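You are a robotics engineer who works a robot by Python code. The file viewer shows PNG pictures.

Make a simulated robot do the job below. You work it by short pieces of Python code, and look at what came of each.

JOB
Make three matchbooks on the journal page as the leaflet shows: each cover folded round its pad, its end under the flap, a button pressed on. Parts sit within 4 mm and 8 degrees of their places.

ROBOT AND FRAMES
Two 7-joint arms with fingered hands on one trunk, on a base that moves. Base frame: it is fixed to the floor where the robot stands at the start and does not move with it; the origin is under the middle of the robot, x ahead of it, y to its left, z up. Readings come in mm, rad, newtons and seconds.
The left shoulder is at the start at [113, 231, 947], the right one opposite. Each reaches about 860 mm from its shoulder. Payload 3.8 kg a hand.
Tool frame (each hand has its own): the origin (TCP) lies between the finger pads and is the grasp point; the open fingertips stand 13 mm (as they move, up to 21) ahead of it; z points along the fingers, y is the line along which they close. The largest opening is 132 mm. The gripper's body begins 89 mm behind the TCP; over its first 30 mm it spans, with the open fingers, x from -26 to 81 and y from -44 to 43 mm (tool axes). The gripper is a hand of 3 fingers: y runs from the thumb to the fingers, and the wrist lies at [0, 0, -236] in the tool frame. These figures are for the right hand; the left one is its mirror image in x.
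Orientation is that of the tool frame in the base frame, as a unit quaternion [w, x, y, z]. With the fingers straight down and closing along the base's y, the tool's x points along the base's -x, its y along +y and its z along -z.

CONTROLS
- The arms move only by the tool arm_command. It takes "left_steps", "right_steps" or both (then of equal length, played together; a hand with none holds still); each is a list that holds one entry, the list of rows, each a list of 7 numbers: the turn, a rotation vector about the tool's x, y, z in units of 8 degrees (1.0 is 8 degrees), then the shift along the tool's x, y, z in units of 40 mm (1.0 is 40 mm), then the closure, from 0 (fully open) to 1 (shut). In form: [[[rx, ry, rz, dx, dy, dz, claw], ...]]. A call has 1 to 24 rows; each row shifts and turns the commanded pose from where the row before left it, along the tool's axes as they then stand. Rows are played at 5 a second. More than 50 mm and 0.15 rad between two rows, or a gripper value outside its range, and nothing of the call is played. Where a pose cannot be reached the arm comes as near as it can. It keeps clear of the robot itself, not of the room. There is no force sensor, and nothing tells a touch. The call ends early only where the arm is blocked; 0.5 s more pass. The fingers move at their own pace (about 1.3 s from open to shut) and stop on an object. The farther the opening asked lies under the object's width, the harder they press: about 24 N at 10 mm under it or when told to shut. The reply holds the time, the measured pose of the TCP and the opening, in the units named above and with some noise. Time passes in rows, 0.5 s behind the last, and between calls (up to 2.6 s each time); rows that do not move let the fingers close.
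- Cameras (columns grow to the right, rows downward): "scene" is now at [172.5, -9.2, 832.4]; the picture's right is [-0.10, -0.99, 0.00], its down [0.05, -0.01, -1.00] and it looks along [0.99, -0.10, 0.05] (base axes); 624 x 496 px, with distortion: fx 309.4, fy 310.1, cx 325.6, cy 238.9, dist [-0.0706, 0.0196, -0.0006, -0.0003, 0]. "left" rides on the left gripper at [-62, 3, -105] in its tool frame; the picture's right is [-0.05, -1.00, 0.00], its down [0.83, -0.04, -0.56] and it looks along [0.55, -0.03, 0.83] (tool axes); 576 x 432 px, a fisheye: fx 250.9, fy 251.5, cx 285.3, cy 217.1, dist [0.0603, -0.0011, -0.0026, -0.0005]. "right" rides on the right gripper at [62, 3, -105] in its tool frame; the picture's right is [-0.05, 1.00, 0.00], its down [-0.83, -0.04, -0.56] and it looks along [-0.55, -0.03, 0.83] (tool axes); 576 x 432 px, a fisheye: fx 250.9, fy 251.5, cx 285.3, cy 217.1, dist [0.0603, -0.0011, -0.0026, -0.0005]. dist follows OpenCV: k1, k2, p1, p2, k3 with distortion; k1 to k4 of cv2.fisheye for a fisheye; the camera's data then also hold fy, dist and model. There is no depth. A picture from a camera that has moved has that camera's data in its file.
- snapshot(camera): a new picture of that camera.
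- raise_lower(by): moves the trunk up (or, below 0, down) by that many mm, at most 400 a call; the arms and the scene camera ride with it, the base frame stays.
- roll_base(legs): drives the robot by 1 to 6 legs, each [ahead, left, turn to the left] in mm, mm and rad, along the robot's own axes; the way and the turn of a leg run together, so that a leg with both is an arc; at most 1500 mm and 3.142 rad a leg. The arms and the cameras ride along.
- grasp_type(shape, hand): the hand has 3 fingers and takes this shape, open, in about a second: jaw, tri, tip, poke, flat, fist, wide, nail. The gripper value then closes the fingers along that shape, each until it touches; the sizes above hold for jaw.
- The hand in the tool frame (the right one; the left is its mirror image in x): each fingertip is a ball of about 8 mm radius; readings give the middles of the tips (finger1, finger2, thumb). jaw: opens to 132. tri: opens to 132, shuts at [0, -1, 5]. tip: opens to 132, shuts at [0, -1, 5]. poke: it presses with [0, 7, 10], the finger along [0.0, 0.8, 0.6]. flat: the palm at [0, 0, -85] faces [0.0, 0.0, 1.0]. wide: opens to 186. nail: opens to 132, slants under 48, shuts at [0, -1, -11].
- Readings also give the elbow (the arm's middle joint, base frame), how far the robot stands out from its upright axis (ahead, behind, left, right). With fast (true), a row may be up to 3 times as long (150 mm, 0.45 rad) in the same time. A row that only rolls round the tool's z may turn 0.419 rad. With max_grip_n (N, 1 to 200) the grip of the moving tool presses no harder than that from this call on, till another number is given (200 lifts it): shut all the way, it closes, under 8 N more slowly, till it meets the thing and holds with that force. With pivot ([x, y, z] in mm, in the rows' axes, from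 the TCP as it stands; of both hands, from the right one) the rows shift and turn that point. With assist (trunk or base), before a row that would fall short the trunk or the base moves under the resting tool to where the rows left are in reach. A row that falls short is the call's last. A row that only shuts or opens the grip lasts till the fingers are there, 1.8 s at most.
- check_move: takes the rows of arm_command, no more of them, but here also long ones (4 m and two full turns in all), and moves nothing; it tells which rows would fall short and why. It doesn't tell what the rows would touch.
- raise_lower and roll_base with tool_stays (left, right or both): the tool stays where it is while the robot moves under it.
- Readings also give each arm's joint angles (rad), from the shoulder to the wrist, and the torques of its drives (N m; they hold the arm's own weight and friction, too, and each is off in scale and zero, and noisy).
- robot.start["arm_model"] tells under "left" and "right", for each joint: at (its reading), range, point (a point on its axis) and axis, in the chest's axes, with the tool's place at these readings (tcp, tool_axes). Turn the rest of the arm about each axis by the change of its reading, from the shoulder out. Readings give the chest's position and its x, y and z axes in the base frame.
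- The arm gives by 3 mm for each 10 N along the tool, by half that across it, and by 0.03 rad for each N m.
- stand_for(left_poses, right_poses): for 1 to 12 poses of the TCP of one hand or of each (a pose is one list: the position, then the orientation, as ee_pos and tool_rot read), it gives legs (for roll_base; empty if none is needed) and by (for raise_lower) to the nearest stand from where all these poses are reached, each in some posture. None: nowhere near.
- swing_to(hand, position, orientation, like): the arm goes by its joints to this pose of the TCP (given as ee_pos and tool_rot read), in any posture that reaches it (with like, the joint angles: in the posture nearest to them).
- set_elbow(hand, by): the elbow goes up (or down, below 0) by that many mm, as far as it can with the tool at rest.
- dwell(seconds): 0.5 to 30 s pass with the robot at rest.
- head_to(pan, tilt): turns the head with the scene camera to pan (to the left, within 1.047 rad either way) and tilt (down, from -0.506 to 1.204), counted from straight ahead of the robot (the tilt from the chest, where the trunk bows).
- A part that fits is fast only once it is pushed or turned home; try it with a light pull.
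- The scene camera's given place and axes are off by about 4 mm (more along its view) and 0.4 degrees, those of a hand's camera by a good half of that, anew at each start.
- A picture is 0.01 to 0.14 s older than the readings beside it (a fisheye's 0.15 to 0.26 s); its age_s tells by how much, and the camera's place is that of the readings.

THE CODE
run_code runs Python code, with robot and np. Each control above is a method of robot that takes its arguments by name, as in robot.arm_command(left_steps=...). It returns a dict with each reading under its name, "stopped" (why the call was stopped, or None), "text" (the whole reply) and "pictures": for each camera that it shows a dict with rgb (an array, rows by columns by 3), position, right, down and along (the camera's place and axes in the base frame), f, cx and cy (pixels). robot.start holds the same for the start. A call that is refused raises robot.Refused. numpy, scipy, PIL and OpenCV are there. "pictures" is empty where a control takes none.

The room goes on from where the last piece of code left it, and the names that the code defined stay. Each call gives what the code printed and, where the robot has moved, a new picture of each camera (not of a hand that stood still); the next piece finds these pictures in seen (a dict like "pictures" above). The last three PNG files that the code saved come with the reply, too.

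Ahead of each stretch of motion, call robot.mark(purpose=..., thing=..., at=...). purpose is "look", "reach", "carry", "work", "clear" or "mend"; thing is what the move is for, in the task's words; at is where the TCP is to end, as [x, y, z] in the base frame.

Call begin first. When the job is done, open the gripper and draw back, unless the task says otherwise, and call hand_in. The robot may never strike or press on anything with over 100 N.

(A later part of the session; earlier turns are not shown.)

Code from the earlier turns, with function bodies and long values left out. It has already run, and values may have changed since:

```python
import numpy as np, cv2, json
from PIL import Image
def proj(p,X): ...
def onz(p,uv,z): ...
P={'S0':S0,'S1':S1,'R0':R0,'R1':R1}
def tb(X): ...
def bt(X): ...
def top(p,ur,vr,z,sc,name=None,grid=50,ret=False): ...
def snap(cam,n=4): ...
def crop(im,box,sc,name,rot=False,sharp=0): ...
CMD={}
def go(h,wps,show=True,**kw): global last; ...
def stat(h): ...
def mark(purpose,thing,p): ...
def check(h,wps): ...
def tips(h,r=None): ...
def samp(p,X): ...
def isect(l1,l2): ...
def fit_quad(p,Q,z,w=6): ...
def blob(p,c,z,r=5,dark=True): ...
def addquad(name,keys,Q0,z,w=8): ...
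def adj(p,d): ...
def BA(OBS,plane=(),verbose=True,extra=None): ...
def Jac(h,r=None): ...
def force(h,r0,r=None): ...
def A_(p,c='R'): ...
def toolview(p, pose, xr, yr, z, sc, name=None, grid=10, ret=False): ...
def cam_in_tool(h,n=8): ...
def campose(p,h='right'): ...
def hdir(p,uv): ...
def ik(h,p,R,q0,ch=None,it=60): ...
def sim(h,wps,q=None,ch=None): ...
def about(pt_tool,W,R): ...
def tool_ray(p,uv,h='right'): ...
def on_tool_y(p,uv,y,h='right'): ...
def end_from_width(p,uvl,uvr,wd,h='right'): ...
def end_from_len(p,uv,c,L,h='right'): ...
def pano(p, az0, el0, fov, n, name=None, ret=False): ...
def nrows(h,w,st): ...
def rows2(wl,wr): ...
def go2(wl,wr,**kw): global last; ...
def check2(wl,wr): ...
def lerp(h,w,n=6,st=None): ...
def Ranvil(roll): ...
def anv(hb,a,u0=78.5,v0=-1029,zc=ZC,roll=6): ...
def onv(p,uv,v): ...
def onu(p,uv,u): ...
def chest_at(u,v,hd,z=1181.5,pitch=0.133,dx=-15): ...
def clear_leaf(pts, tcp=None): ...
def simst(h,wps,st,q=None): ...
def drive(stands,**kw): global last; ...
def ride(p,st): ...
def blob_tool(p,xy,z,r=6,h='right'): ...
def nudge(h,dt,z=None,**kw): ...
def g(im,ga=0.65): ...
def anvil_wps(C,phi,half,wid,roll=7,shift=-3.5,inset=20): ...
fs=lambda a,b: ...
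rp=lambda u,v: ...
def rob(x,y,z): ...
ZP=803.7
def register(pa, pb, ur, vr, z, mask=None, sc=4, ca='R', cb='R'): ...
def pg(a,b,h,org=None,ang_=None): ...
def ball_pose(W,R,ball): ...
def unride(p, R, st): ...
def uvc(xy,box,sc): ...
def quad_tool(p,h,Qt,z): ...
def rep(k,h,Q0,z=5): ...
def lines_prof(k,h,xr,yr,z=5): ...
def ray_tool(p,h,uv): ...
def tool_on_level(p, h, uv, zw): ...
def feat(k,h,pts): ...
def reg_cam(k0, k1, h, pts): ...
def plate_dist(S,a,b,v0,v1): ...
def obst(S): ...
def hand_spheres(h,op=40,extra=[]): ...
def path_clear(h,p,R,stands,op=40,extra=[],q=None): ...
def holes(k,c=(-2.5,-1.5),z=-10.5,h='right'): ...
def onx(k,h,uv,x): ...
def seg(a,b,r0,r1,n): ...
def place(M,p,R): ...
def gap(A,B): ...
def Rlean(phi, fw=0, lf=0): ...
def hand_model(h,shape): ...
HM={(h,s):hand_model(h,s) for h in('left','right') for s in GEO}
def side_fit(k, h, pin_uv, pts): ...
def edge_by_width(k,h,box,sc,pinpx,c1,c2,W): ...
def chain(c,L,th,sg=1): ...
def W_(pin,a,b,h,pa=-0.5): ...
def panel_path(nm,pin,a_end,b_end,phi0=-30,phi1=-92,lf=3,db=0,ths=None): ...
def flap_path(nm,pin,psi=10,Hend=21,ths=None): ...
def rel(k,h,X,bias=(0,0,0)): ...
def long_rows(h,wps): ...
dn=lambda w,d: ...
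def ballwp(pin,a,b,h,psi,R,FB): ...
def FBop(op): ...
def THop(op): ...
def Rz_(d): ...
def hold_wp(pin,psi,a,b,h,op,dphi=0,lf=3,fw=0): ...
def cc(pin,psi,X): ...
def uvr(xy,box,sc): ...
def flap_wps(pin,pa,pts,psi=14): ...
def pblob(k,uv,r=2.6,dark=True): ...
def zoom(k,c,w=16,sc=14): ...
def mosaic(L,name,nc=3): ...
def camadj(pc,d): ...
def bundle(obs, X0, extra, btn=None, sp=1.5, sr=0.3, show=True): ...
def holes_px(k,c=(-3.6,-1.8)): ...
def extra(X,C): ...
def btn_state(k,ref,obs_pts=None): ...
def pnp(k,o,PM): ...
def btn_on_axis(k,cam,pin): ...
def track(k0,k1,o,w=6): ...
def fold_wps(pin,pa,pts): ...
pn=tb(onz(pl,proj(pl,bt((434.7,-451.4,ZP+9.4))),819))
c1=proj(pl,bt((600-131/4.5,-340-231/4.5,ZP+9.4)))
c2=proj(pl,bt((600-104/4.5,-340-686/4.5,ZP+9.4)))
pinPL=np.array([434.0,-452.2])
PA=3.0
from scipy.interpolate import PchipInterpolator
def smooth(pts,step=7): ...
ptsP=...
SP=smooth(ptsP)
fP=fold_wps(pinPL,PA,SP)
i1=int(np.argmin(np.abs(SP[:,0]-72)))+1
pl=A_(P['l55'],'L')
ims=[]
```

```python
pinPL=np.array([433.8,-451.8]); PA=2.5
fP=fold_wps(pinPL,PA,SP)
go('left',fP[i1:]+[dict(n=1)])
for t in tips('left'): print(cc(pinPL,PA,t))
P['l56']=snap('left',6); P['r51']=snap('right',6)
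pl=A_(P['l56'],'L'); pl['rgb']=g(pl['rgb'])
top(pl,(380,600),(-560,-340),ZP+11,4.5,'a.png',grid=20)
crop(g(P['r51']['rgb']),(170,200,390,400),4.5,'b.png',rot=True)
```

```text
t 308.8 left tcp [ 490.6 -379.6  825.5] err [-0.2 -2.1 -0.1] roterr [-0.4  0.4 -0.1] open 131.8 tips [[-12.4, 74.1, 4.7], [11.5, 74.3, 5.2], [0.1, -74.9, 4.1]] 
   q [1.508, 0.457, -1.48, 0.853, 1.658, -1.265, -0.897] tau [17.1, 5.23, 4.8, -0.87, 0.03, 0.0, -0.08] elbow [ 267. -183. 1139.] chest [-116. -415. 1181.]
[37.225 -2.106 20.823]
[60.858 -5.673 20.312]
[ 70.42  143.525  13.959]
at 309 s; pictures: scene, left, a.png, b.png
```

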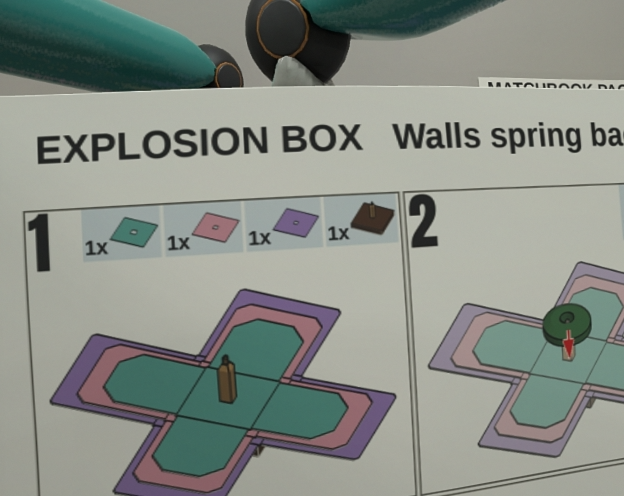

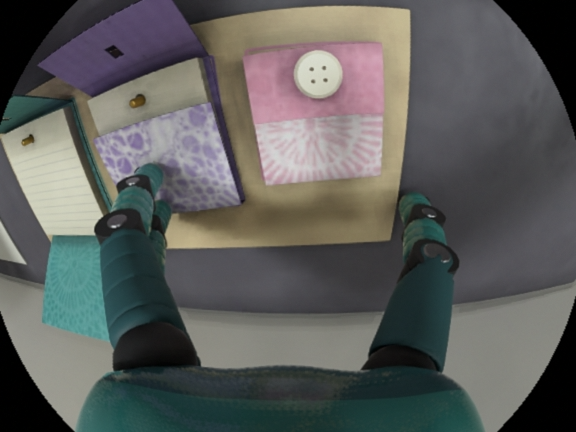

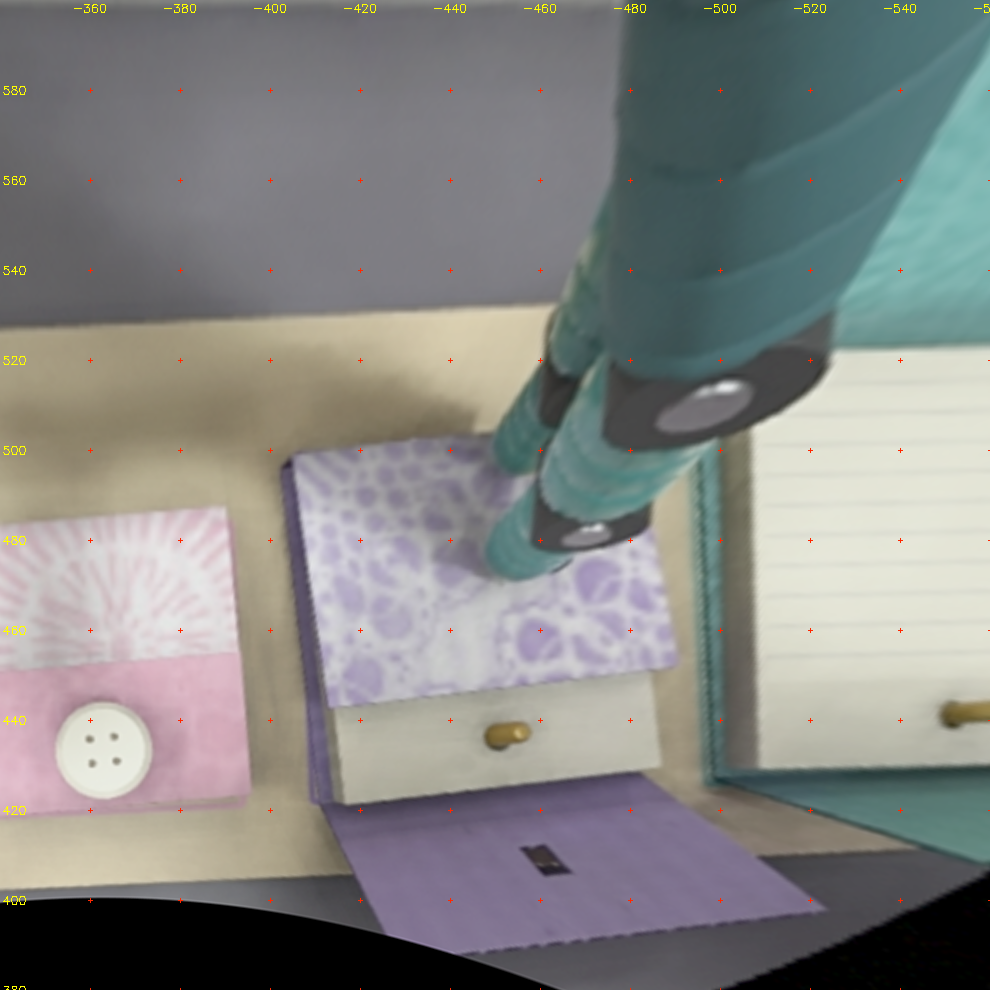

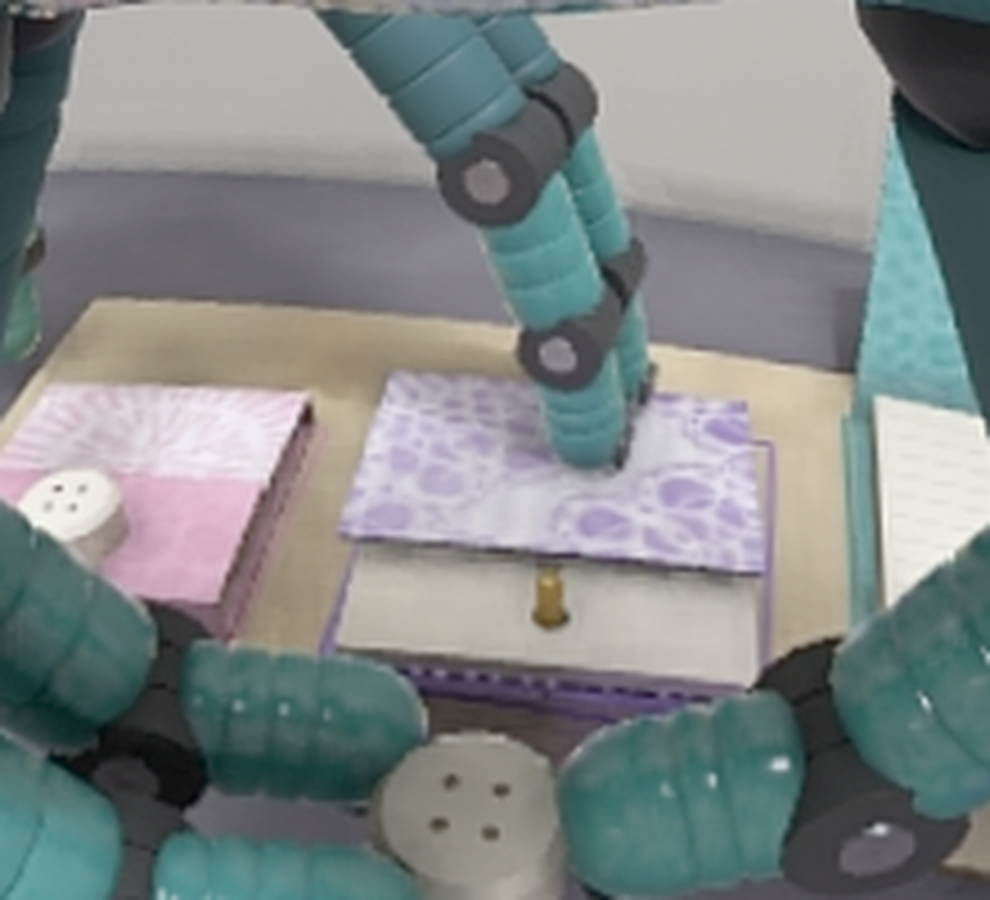

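```python
def pinch_path(pin,pa,b0,b1,op0,op1,d0,d1,t0,t1,N):
    ws=[]
    for i in range(1,N+1):
        f=i/N; s=f*f*(3-2*f); s=0.4*s+0.6*f
        op=op0+(op1-op0)*s; ball=np.array(b0,float)+(np.array(b1,float)-b0)*s; ht=t0+(t1-t0)*s
        lf=np.degrees(np.arcsin((ball[2]+1-ht)/(17+op)))
        w=hold_wp(pin,pa,*ball,op,dphi=d0+(d1-d0)*s,lf=lf); w['op']=op; ws.append(w)
    return ws
ws=pinch_path(pinPL,PA,(38,0,20),(42,4,20.3),132,30,-8,-12,14.5,13,12)
for w in ws: print(round(w['op']),cc(pinPL,PA,w['p']+w['R']@THop(w['op'])).round(1),round(gap(place(HM['left','open' if w['op']>70 else 'nail'],w['p'],w['R']),place(HM['right','nail'],*CMD['right']))[0]))
sim('left',[ws[-1]])
mark('mend','purple cover',ws[-1]['p'])
go('left',ws+[dict(n=1)])
for t in tips('left'): print(cc(pinPL,PA,t))
P['l57']=snap('left',6); P['r52']=snap('right',6)
pl=A_(P['l57'],'L'); pl['rgb']=g(pl['rgb'])
top(pl,(380,600),(-560,-340),ZP+11,4.5,'a.png',grid=20)
crop(g(P['r52']['rgb']),(170,200,390,400),4.5,'b.png',rot=True)
```

```text
126 [ 70.6 140.   14.4] 53
119 [ 70.5 132.9  14.3] 52
110 [ 70.3 124.7  14.2] 50
101 [ 69.9 115.6  14. ] 49
91 [ 69.4 106.1  13.9] 47
81 [68.8 96.2 13.7] 46
71 [68.  86.4 13.6] 45
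61 [67.1 76.9 13.5] 44
52 [66.1 67.9 13.3] 44
43 [65.1 59.7 13.2] 43
36 [64.2 52.6 13.1] 43
30 [63.4 46.9 13. ] 44
[ 491. -425.  825.] q [ 1.49  0.36 -1.41  0.71  1.72 -1.24 -1.05] e 0.1 elbow [ 263. -213. 1129.] wrist [ 498. -383. 1058.]
t 312.0 left tcp [ 492.6 -424.5  825.1] err [1.2 0.2 0.2] roterr [-0.3  0.1  0.2] open 28.2 tips [[-12.4, 20.2, 4.6], [12.1, 19.9, 4.1], [0.1, -22.9, 3.7]] 
   q [1.499, 0.361, -1.435, 0.705, 1.751, -1.225, -1.054] tau [17.19, 4.97, 4.92, 0.27, 0.22, 0.13, -0.11] elbow [ 263. -215. 1133.] chest [-116. -415. 1181.]
[43.507  6.982 20.543]
[67.566  2.34  20.967]
[64.454 46.069 13.612]
at 312 s; pictures: scene, left, a.png, b.png
```

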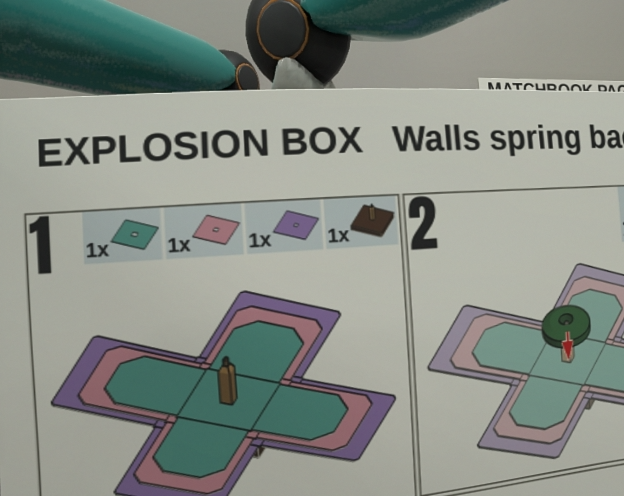

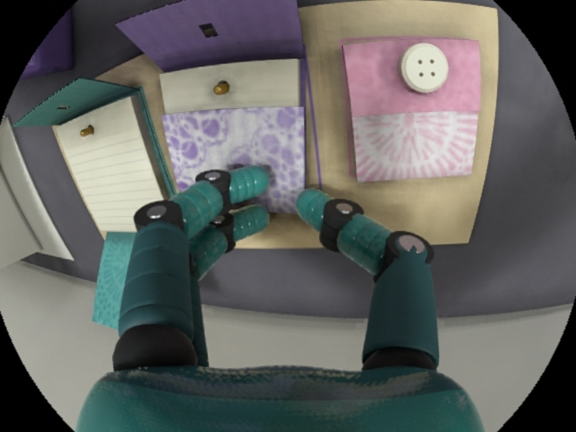

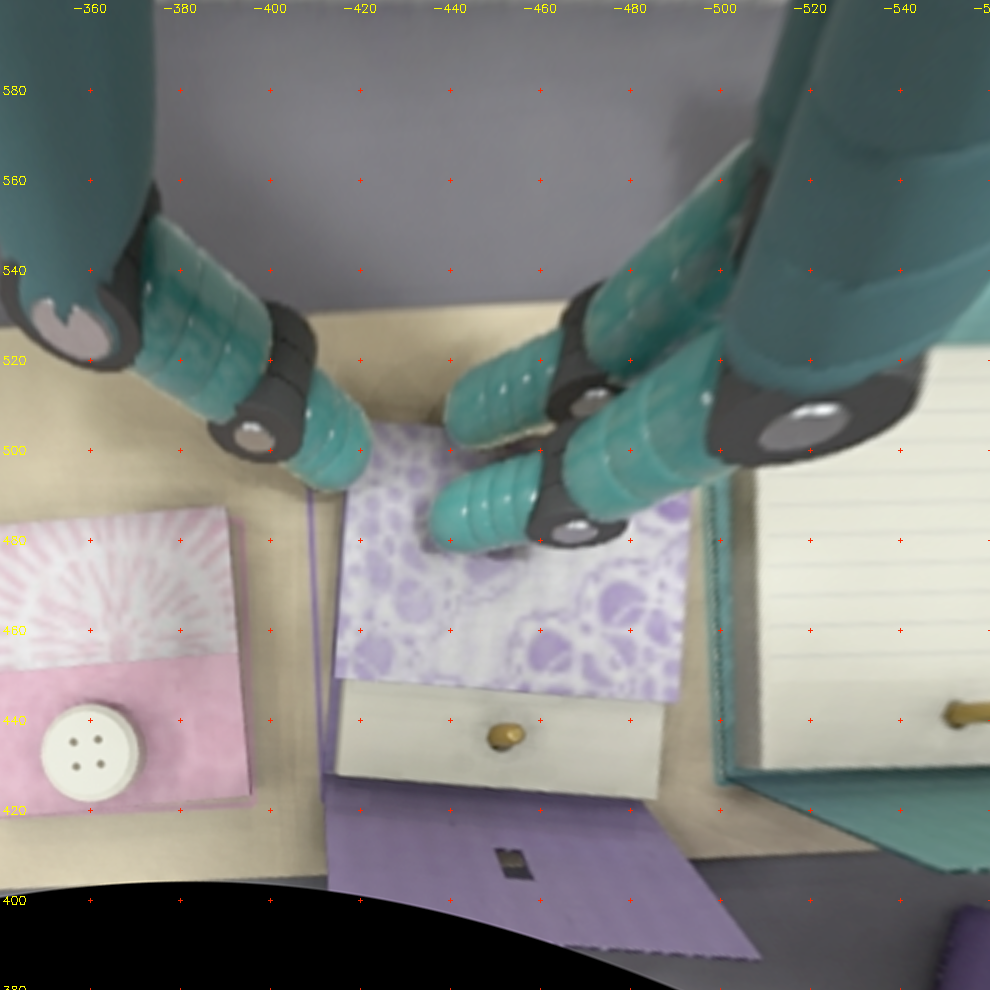

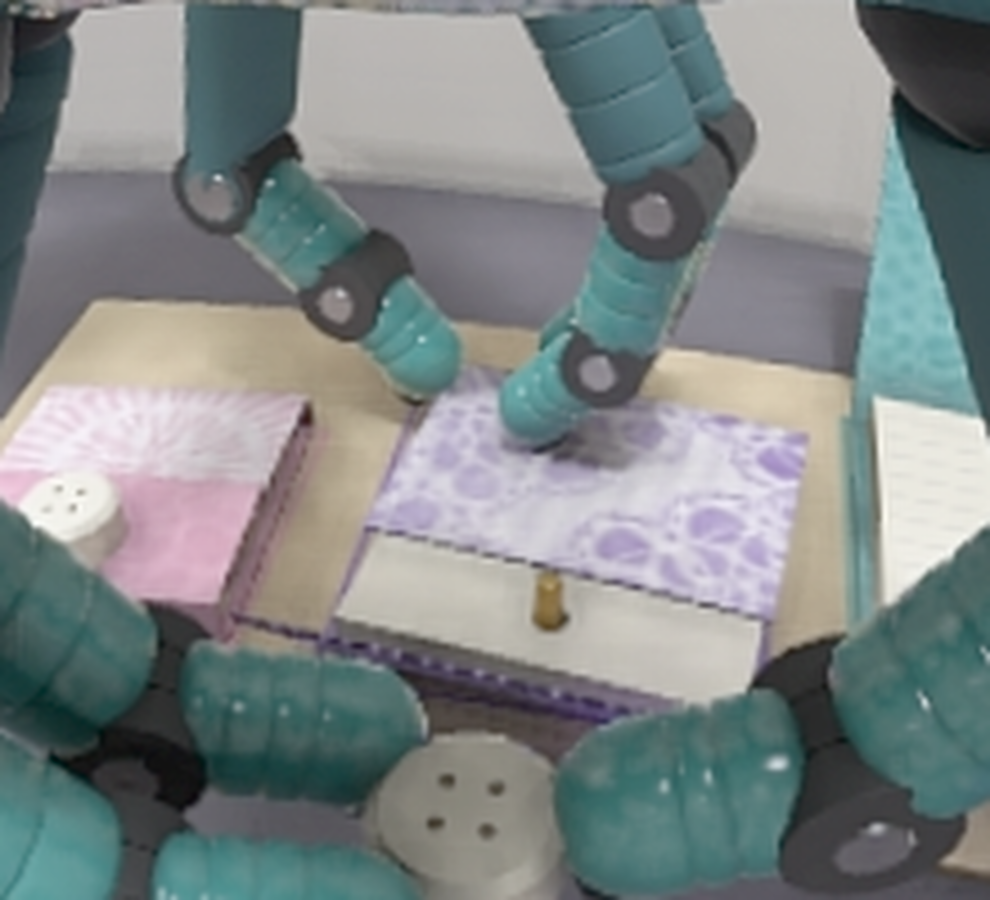

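```python
last=robot.dwell(seconds=0.5); stat('left')
for t in tips('left'): print(cc(pinPL,PA,t))
P['l58']=snap('left',6); P['r53']=snap('right',6)
pl=A_(P['l58'],'L'); pl['rgb']=g(pl['rgb'])
top(pl,(380,600),(-560,-340),ZP+11,4.5,'a.png',grid=20)
crop(g(P['r53']['rgb']),(170,200,390,400),4.5,'b.png',rot=True)
```

```text
t 312.5 left tcp [ 492.6 -424.6  825.5] err [1.3 0.1 0.6] roterr [-0.3  0.1  0.2] open 29.7 tips [[-11.8, 23.7, 5.7], [12.5, 22.9, 5.7], [0.1, -24.3, 4.2]] 
   q [1.497, 0.363, -1.435, 0.707, 1.751, -1.225, -1.054] tau [16.91, 4.46, 4.63, -0.32, 0.16, -0.03, -0.05] elbow [ 263. -215. 1133.] chest [-116. -415. 1182.]
[43.419  3.173 20.496]
[67.365 -1.035 20.337]
[64.789 47.206 13.266]
at 313 s; pictures: scene, a.png, b.png
```

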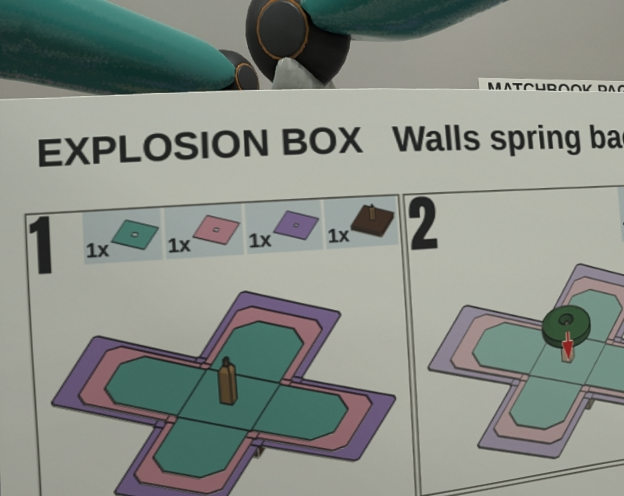

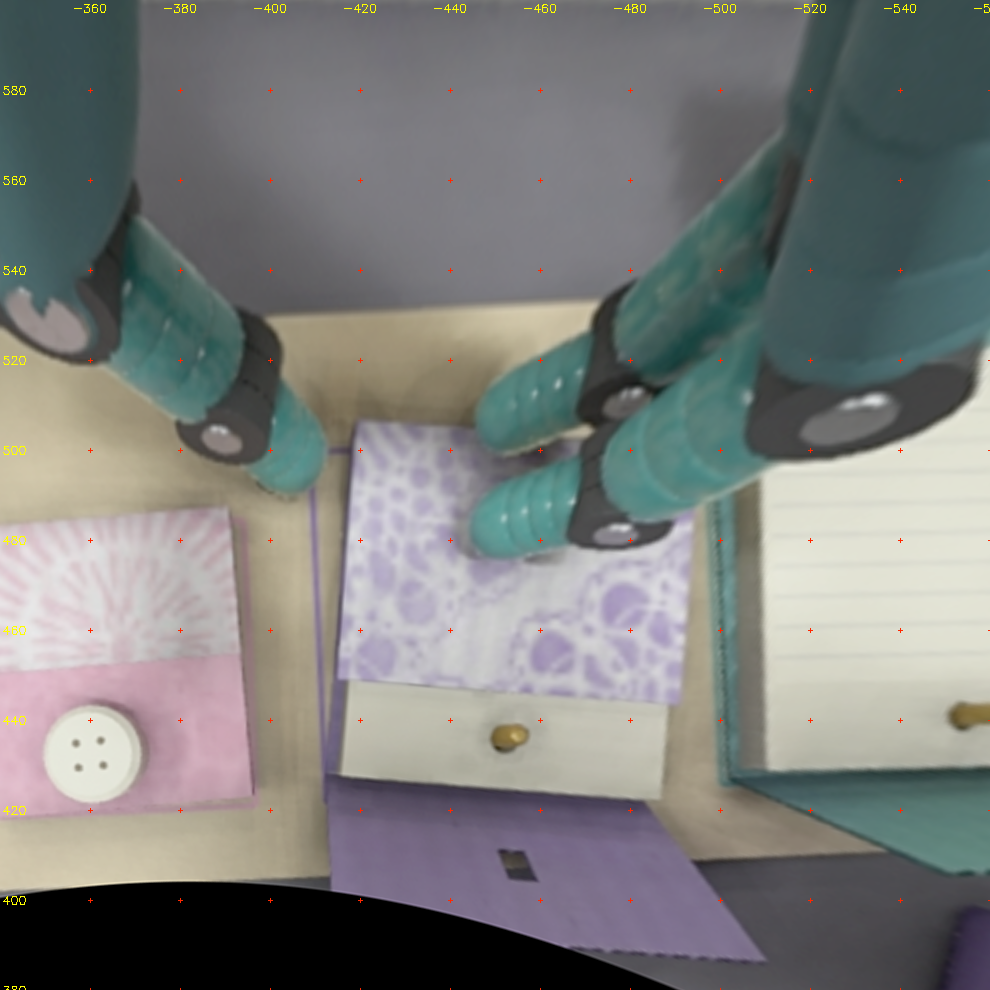

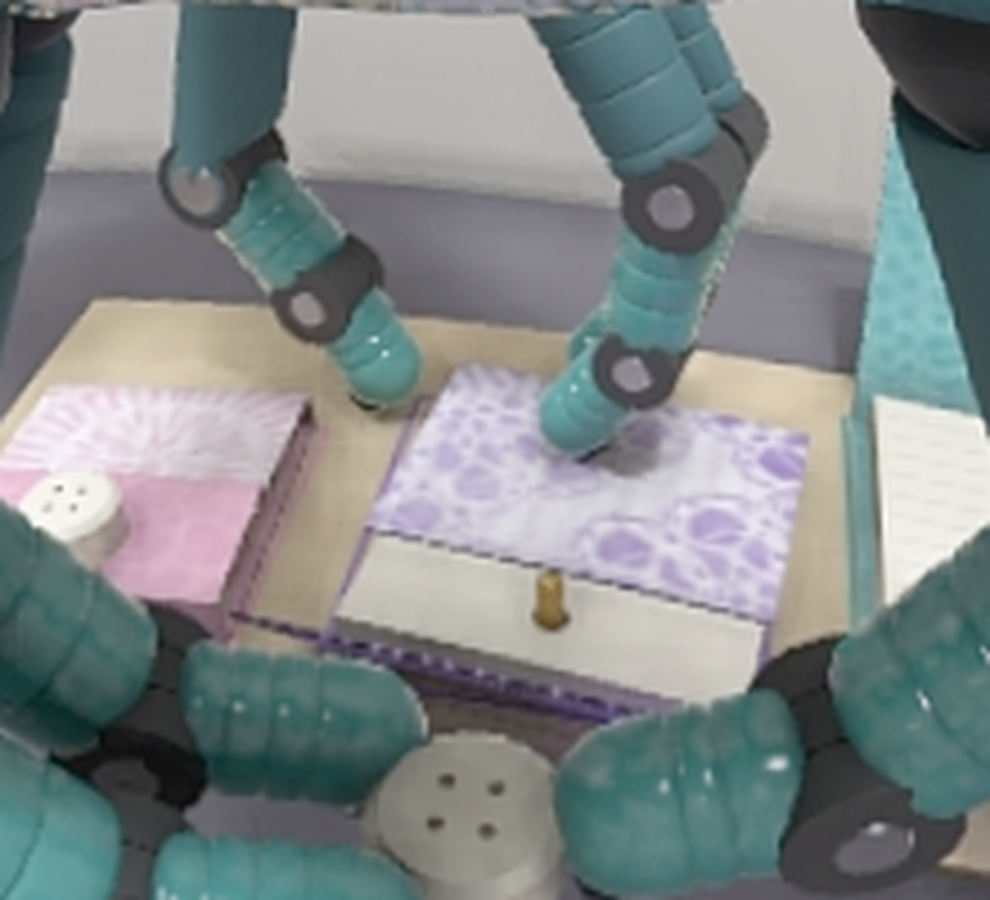

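```python
def thumb_wp(pin,pa,T,dphi,lf,fw,op):
    R=Rz_(pa+dphi)@Rlean(-90,fw,lf); p=about(THop(op),W_(pin,*T,pa),R); return dict(p=p,R=R)
def showf(ws,pin,pa,op):
    for w in ws: print('th',cc(pin,pa,w['p']+w['R']@THop(op)).round(1),'f1',cc(pin,pa,w['p']+w['R']@FBop(op)).round(1),'f2',cc(pin,pa,w['p']+w['R']@(FBop(op)+[24,0,0])).round(1),'gap',round(gap(place(HM['left','nail'],w['p'],w['R']),place(HM['right','nail'],*CMD['right']))[0]))
ws=[thumb_wp(pinPL,PA,T,d,lf,fw,30) for T,d,lf,fw in[((70,47,12.8),-17,11,1),((76,45,12.5),-22,11.5,2.5),((81,40.5,12.3),-27,12,4),((83.3,35,12.3),-31,12.3,5),((83,29.5,12.3),-33,12.3,5),((81.5,29,12.3),-33,12.3,5),((80,29,12.3),-33,12.3,5),((78.7,29.3,12.3),-33,12.3,5)]]
showf(ws,pinPL,PA,30); sim('left',ws[3:5]); print(check('left',ws))
```

```text
th [70.  47.  12.8] f1 [45.   6.2 20.6] f2 [68.  -0.8 21. ] gap 52
th [76.  45.  12.5] f1 [47.6  6.5 20.4] f2 [69.9 -2.3 21.4] gap 59
th [81.  40.5 12.3] f1 [49.4  4.6 20.3] f2 [70.8 -6.  21.9] gap 64
th [83.3 35.  12.3] f1 [49.3  1.4 20.3] f2 [ 70.  -10.6  22.4] gap 67
th [83.  29.5 12.3] f1 [47.8 -2.9 20.3] f2 [ 68.1 -15.6  22.4] gap 67
th [81.5 29.  12.3] f1 [46.3 -3.4 20.3] f2 [ 66.6 -16.1  22.4] gap 66
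th [80.  29.  12.3] f1 [44.8 -3.4 20.3] f2 [ 65.1 -16.1  22.4] gap 64
th [78.7 29.3 12.3] f1 [43.5 -3.1 20.3] f2 [ 63.8 -15.8  22.4] gap 63
[ 504. -433.  825.] q [ 1.49  0.3  -1.38  0.55  1.78 -1.23 -1.49] e 0.0 elbow [ 259. -233. 1125.] wrist [ 510. -379. 1055.]
[ 504. -438.  825.] q [ 1.5   0.27 -1.38  0.49  1.78 -1.24 -1.55] e 0.0 elbow [ 257. -243. 1124.] wrist [ 511. -384. 1055.]
every row is in reach
left fingertips at the last pose, as now bent (base frame): [[1371.0, 21.0, 823.0], [1394.0, 15.0, 826.0], [1397.0, 62.0, 816.0]]
at 313 s; pictures: scene
```

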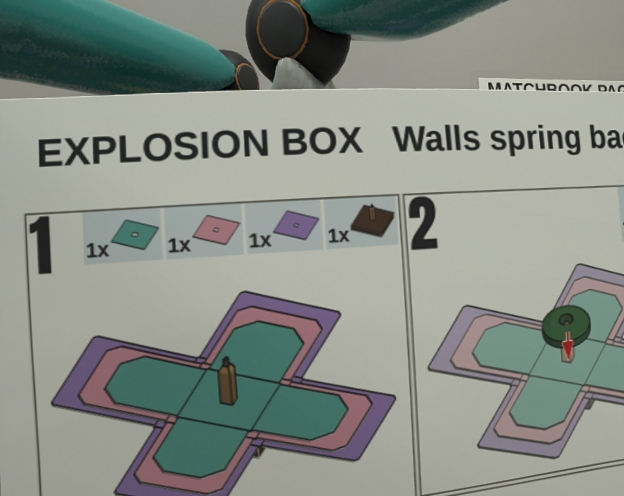

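```python
mark('mend','purple cover',ws[-1]['p'])
go('left',ws[:7]+[dict(n=1)])
for t in tips('left'): print(cc(pinPL,PA,t))
def look2(kl,kr,ur=(380,560),vr=(-540,-360),z=ZP+11,sc=5.5,box=(170,200,390,400)):
    P[kl]=snap('left',6); P[kr]=snap('right',6)
    pl=A_(P[kl],'L'); pl['rgb']=g(pl['rgb']); top(pl,ur,vr,z,sc,'a.png',grid=20)
    crop(g(P[kr]['rgb']),box,4.5,'b.png',rot=True)
look2('l59','r54')
```

```text
t 314.3 left tcp [ 502.3 -437.3  827. ] err [1.6 1.4 2. ] roterr [-0.2  0.2 -0.2] open 28.7 tips [[-12.2, 21.2, 5.1], [12.1, 23.1, 6.0], [0.1, -24.3, 4.2]] 
   q [1.491, 0.279, -1.36, 0.527, 1.759, -1.244, -1.536] tau [15.58, 4.59, 3.68, 0.64, 0.35, -0.15, -0.08] elbow [ 257. -239. 1125.] chest [-116. -415. 1182.]
[47.186 -0.472 21.926]
[ 66.637 -15.102  23.523]
[81.924 30.377 13.932]
at 314 s; pictures: scene, left, a.png, b.png
```

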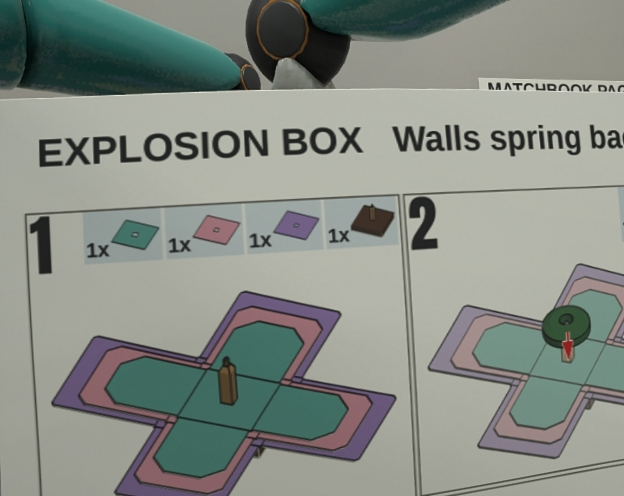

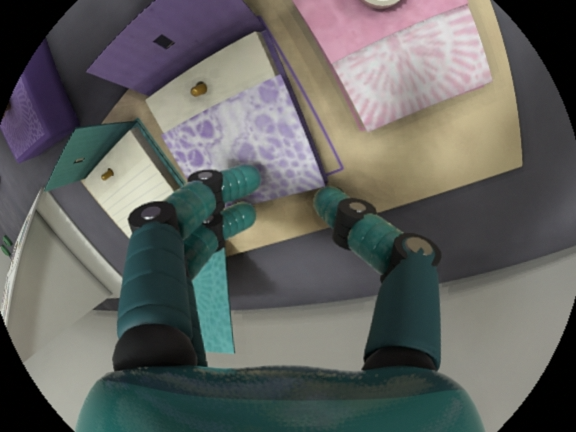

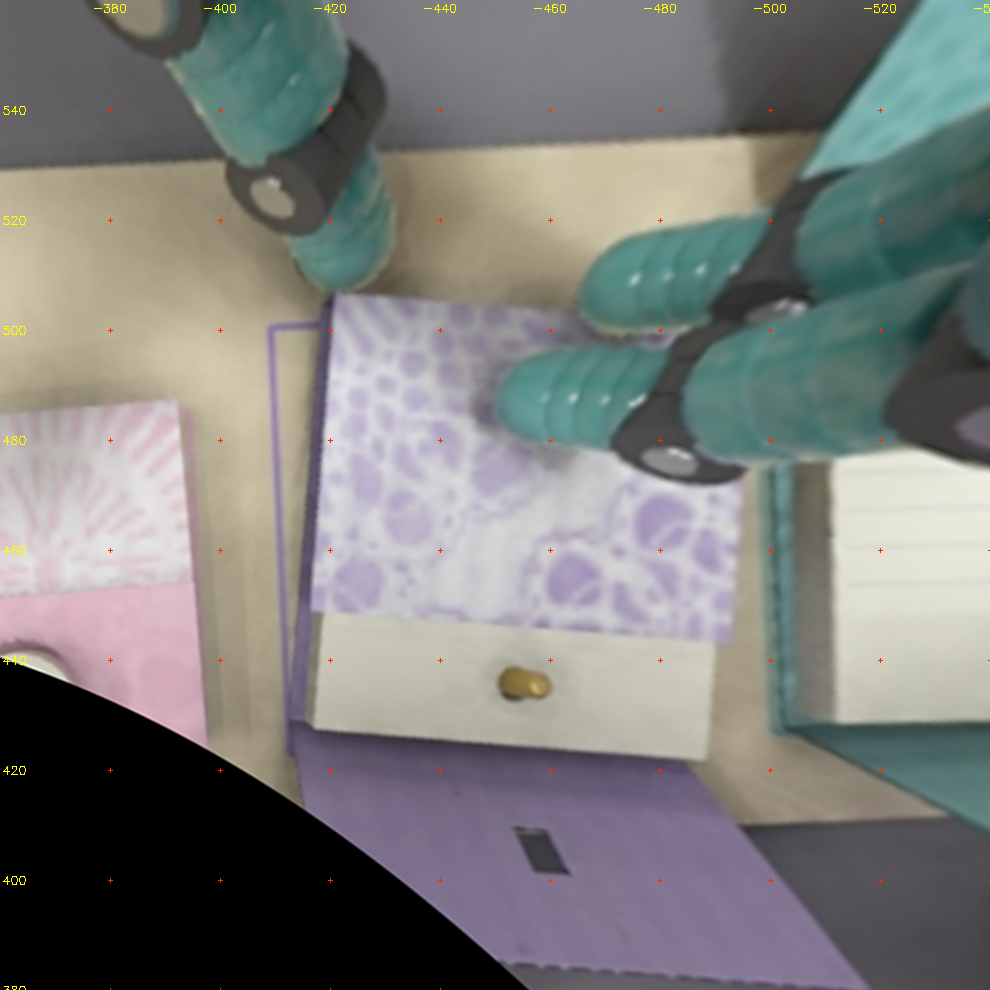

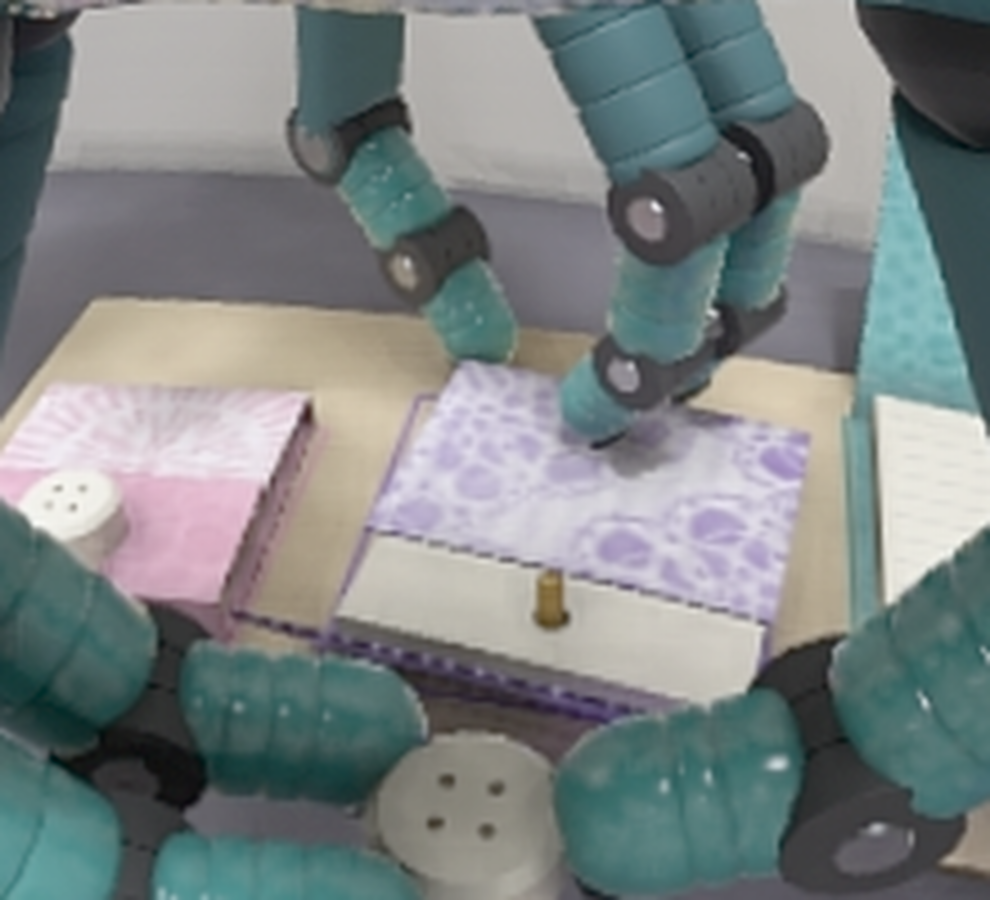

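```python
def tw(psi,T,lf=15.5,fw=8,d=-26): return thumb_wp(pinPL,PA+psi,T,d,lf,fw,30)
ws=[tw(-7,(76.3,36,12.5),14,6.5),tw(-7,(76,33,12.5)),tw(-7,(74.6,33,12.5))]+[tw(ps,(74.2,33,12.5)) for ps in(-6,-5,-4,-3,-2,-1)]
showf(ws,pinPL,PA,30); sim('left',ws[1::4])
go('left',ws+[dict(n=1)])
for t in tips('left'): print(cc(pinPL,PA,t))
look2('l60','r55')
```

```text
th [80.1 26.4 12.5] f1 [45.1 -5.9 21.6] f2 [ 65.4 -18.3  24.2] gap 63
th [79.5 23.5 12.5] f1 [44.6 -8.7 22.5] f2 [ 65.  -20.9  25.7] gap 61
th [78.1 23.7 12.5] f1 [43.2 -8.5 22.5] f2 [ 63.6 -20.7  25.7] gap 60
th [77.2 25.1 12.5] f1 [42.9 -7.7 22.5] f2 [ 63.5 -19.6  25.7] gap 59
th [76.8 26.4 12.5] f1 [43.  -7.  22.5] f2 [ 63.9 -18.5  25.7] gap 58
th [76.3 27.7 12.5] f1 [43.1 -6.2 22.5] f2 [ 64.2 -17.3  25.7] gap 56
th [75.8 29.1 12.5] f1 [43.3 -5.5 22.5] f2 [ 64.5 -16.2  25.7] gap 55
th [75.3 30.4 12.5] f1 [43.3 -4.7 22.5] f2 [ 64.7 -15.1  25.7] gap 54
th [74.8 31.7 12.5] f1 [43.4 -4.  22.5] f2 [ 65.  -14.   25.7] gap 53
[ 500. -444.  826.] q [ 1.46  0.35 -1.34  0.66  1.77 -1.17 -1.48] e 0.1 elbow [ 261. -213. 1121.] wrist [ 504. -373. 1052.]
[ 498. -440.  826.] q [ 1.45  0.39 -1.35  0.74  1.75 -1.15 -1.39] e 0.0 elbow [ 262. -200. 1122.] wrist [ 498. -369. 1052.]
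t 316.4 left tcp [ 496.9 -436.6  827.3] err [-0.6  0.1  0.9] roterr [ 0.1 -0.3 -0.2] open 29.6 tips [[-11.6, 23.2, 4.5], [12.1, 23.1, 6.0], [0.1, -24.3, 4.2]] 
   q [1.442, 0.422, -1.351, 0.805, 1.721, -1.127, -1.304] tau [15.19, 4.05, 4.25, 0.57, 0.47, -0.47, 0.05] elbow [ 262. -191. 1124.] chest [-116. -415. 1182.]
[43.066 -3.917 23.836]
[ 64.377 -14.238  25.644]
[74.563 31.968 13.184]
at 316 s; pictures: scene, left, a.png, b.png
```

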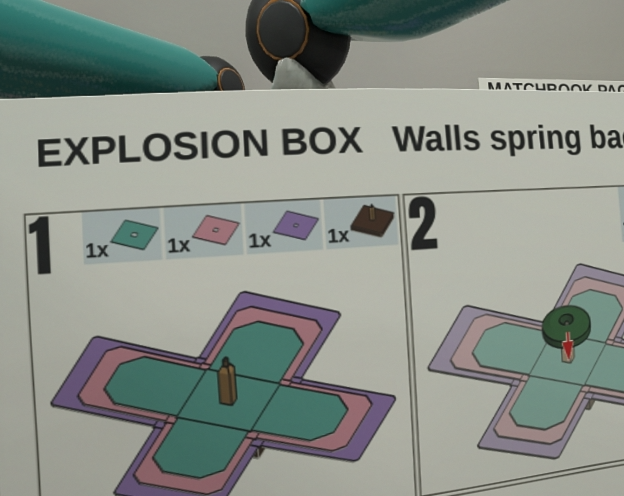

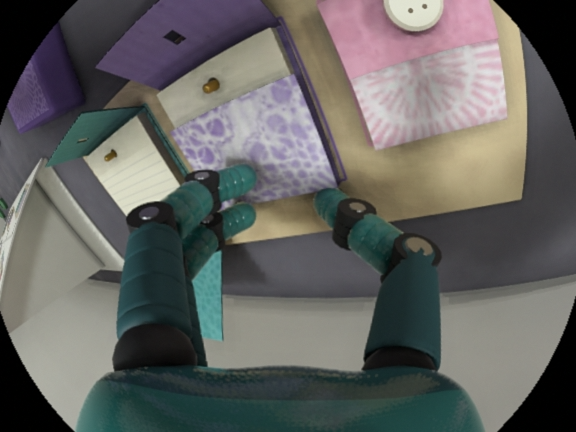

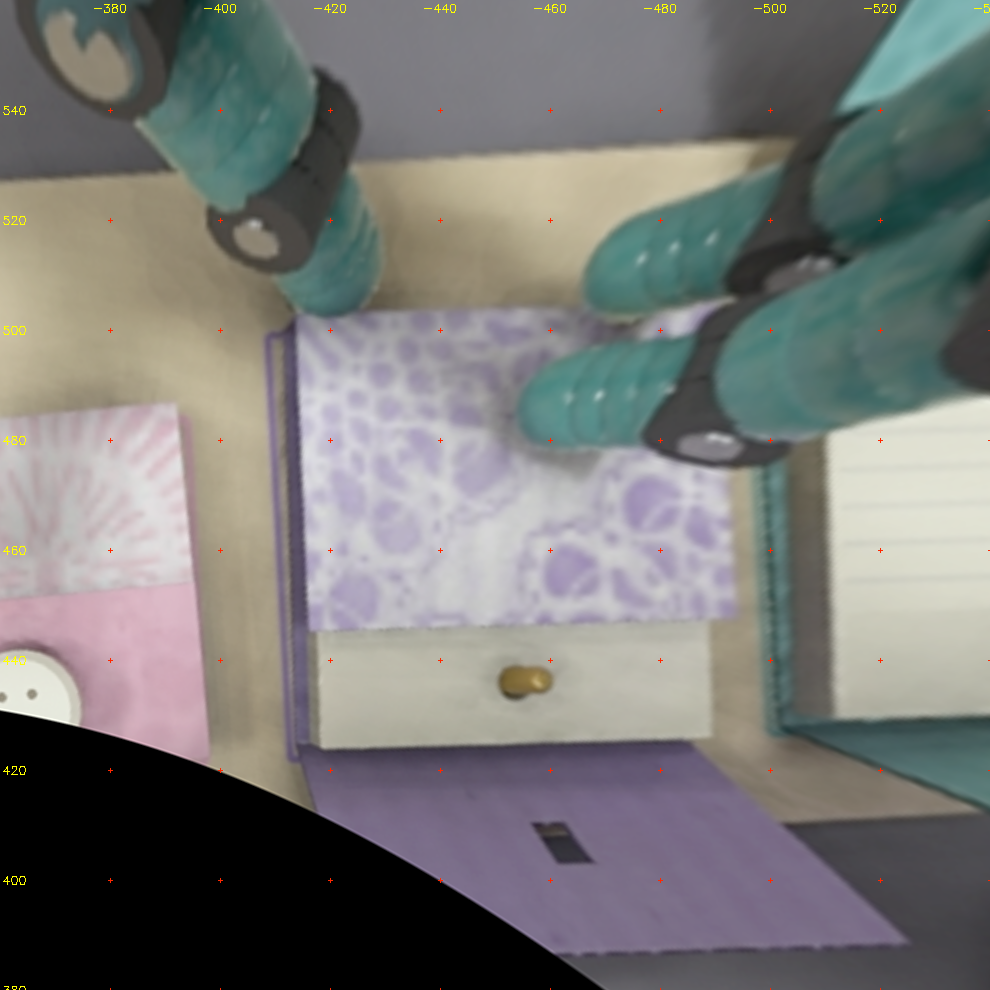

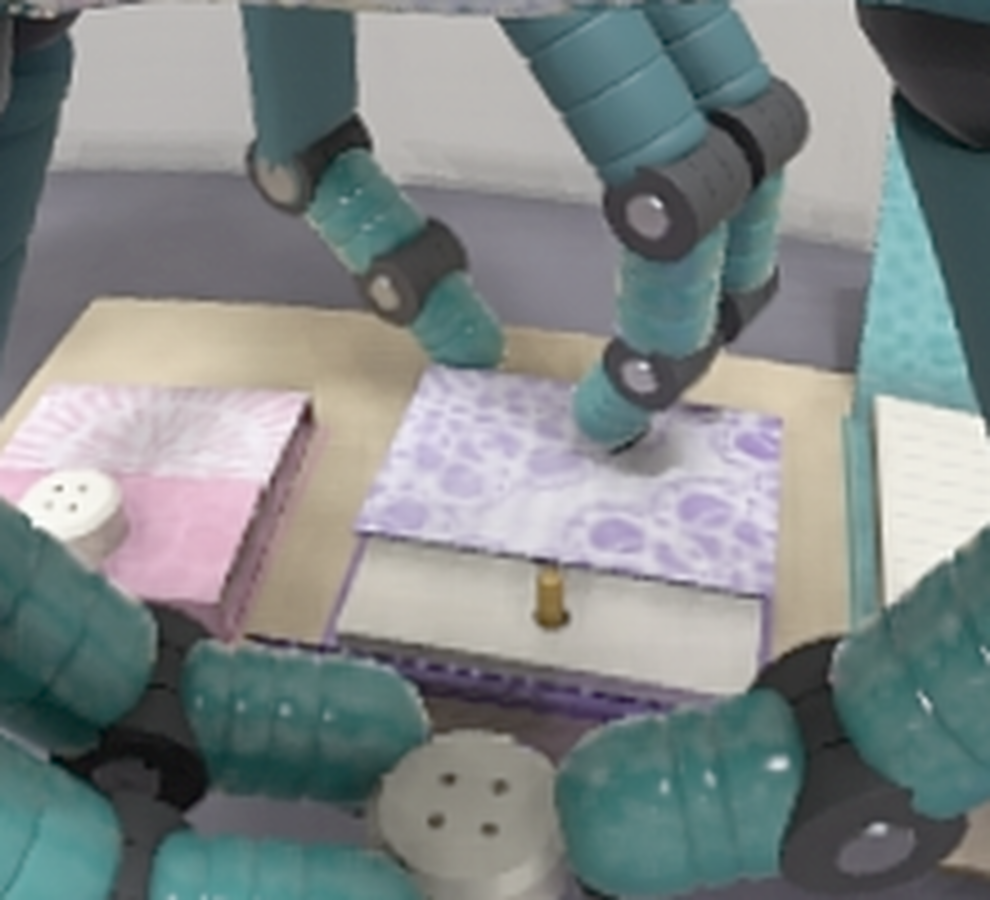

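```python
ws=[tw(0.1,(74.2,33,12.5))]
N=12
for i in range(1,N+1):
    f=i/N; s=f*f*(3-2*f); s=0.4*s+0.6*f
    op=30+102*s; ball=np.array([43.5,-3.2,22.5])+np.array([-5.5,3.2,-2.2])*s; ht=12.8+2*s
    d=-26+18*s**1.3; fw=8*(1-s); lf=15.5
    for it in range(4):
        w=hold_wp(pinPL,PA,*ball,op,dphi=d,lf=lf,fw=fw); th=cc(pinPL,PA,w['p']+w['R']@THop(op)); lf+=np.degrees((th[2]-ht)/(17+op))
    ws.append(w); print(round(op),round(lf,1),th.round(1))
mark('work','purple cover end panel',ws[-1]['p'])
go('left',ws+[dict(n=2)])
for t in tips('left'): print(cc(pinPL,PA,t))
look2('l61','r56')
```

```text
36 13.1 [76.3 38.9 12.9]
43 11.1 [78.4 46.4 13.1]
52 9.3 [80.4 55.2 13.2]
61 7.8 [82.1 65.1 13.4]
71 6.5 [83.1 75.9 13.6]
81 5.5 [83.3 87.2 13.8]
91 4.7 [82.7 98.6 14. ]
101 4.0 [ 81.2 109.9  14.2]
110 3.5 [ 79.  120.7  14.4]
119 3.1 [ 76.3 130.5  14.5]
126 2.7 [ 73.4 139.   14.7]
132 2.5 [ 70.6 145.8  14.8]
t 319.9 left tcp [ 491.7 -377.9  825.7] err [ 0.9 -0.4 -0.1] roterr [-0.  -0.1 -0. ] open 132.1 tips [[-11.4, 77.1, 4.9], [11.9, 73.9, 5.2], [0.9, -75.1, 3.7]] 
   q [1.511, 0.452, -1.497, 0.846, 1.669, -1.258, -0.895] tau [17.84, 4.82, 5.08, -1.12, 0.03, -0.07, -0.11] elbow [ 268. -186. 1142.] chest [-116. -415. 1181.]
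[38.962 -3.557 20.492]
[62.478 -3.663 20.085]
[ 72.421 145.331  14.989]
at 320 s; pictures: scene, left, a.png, b.png
```

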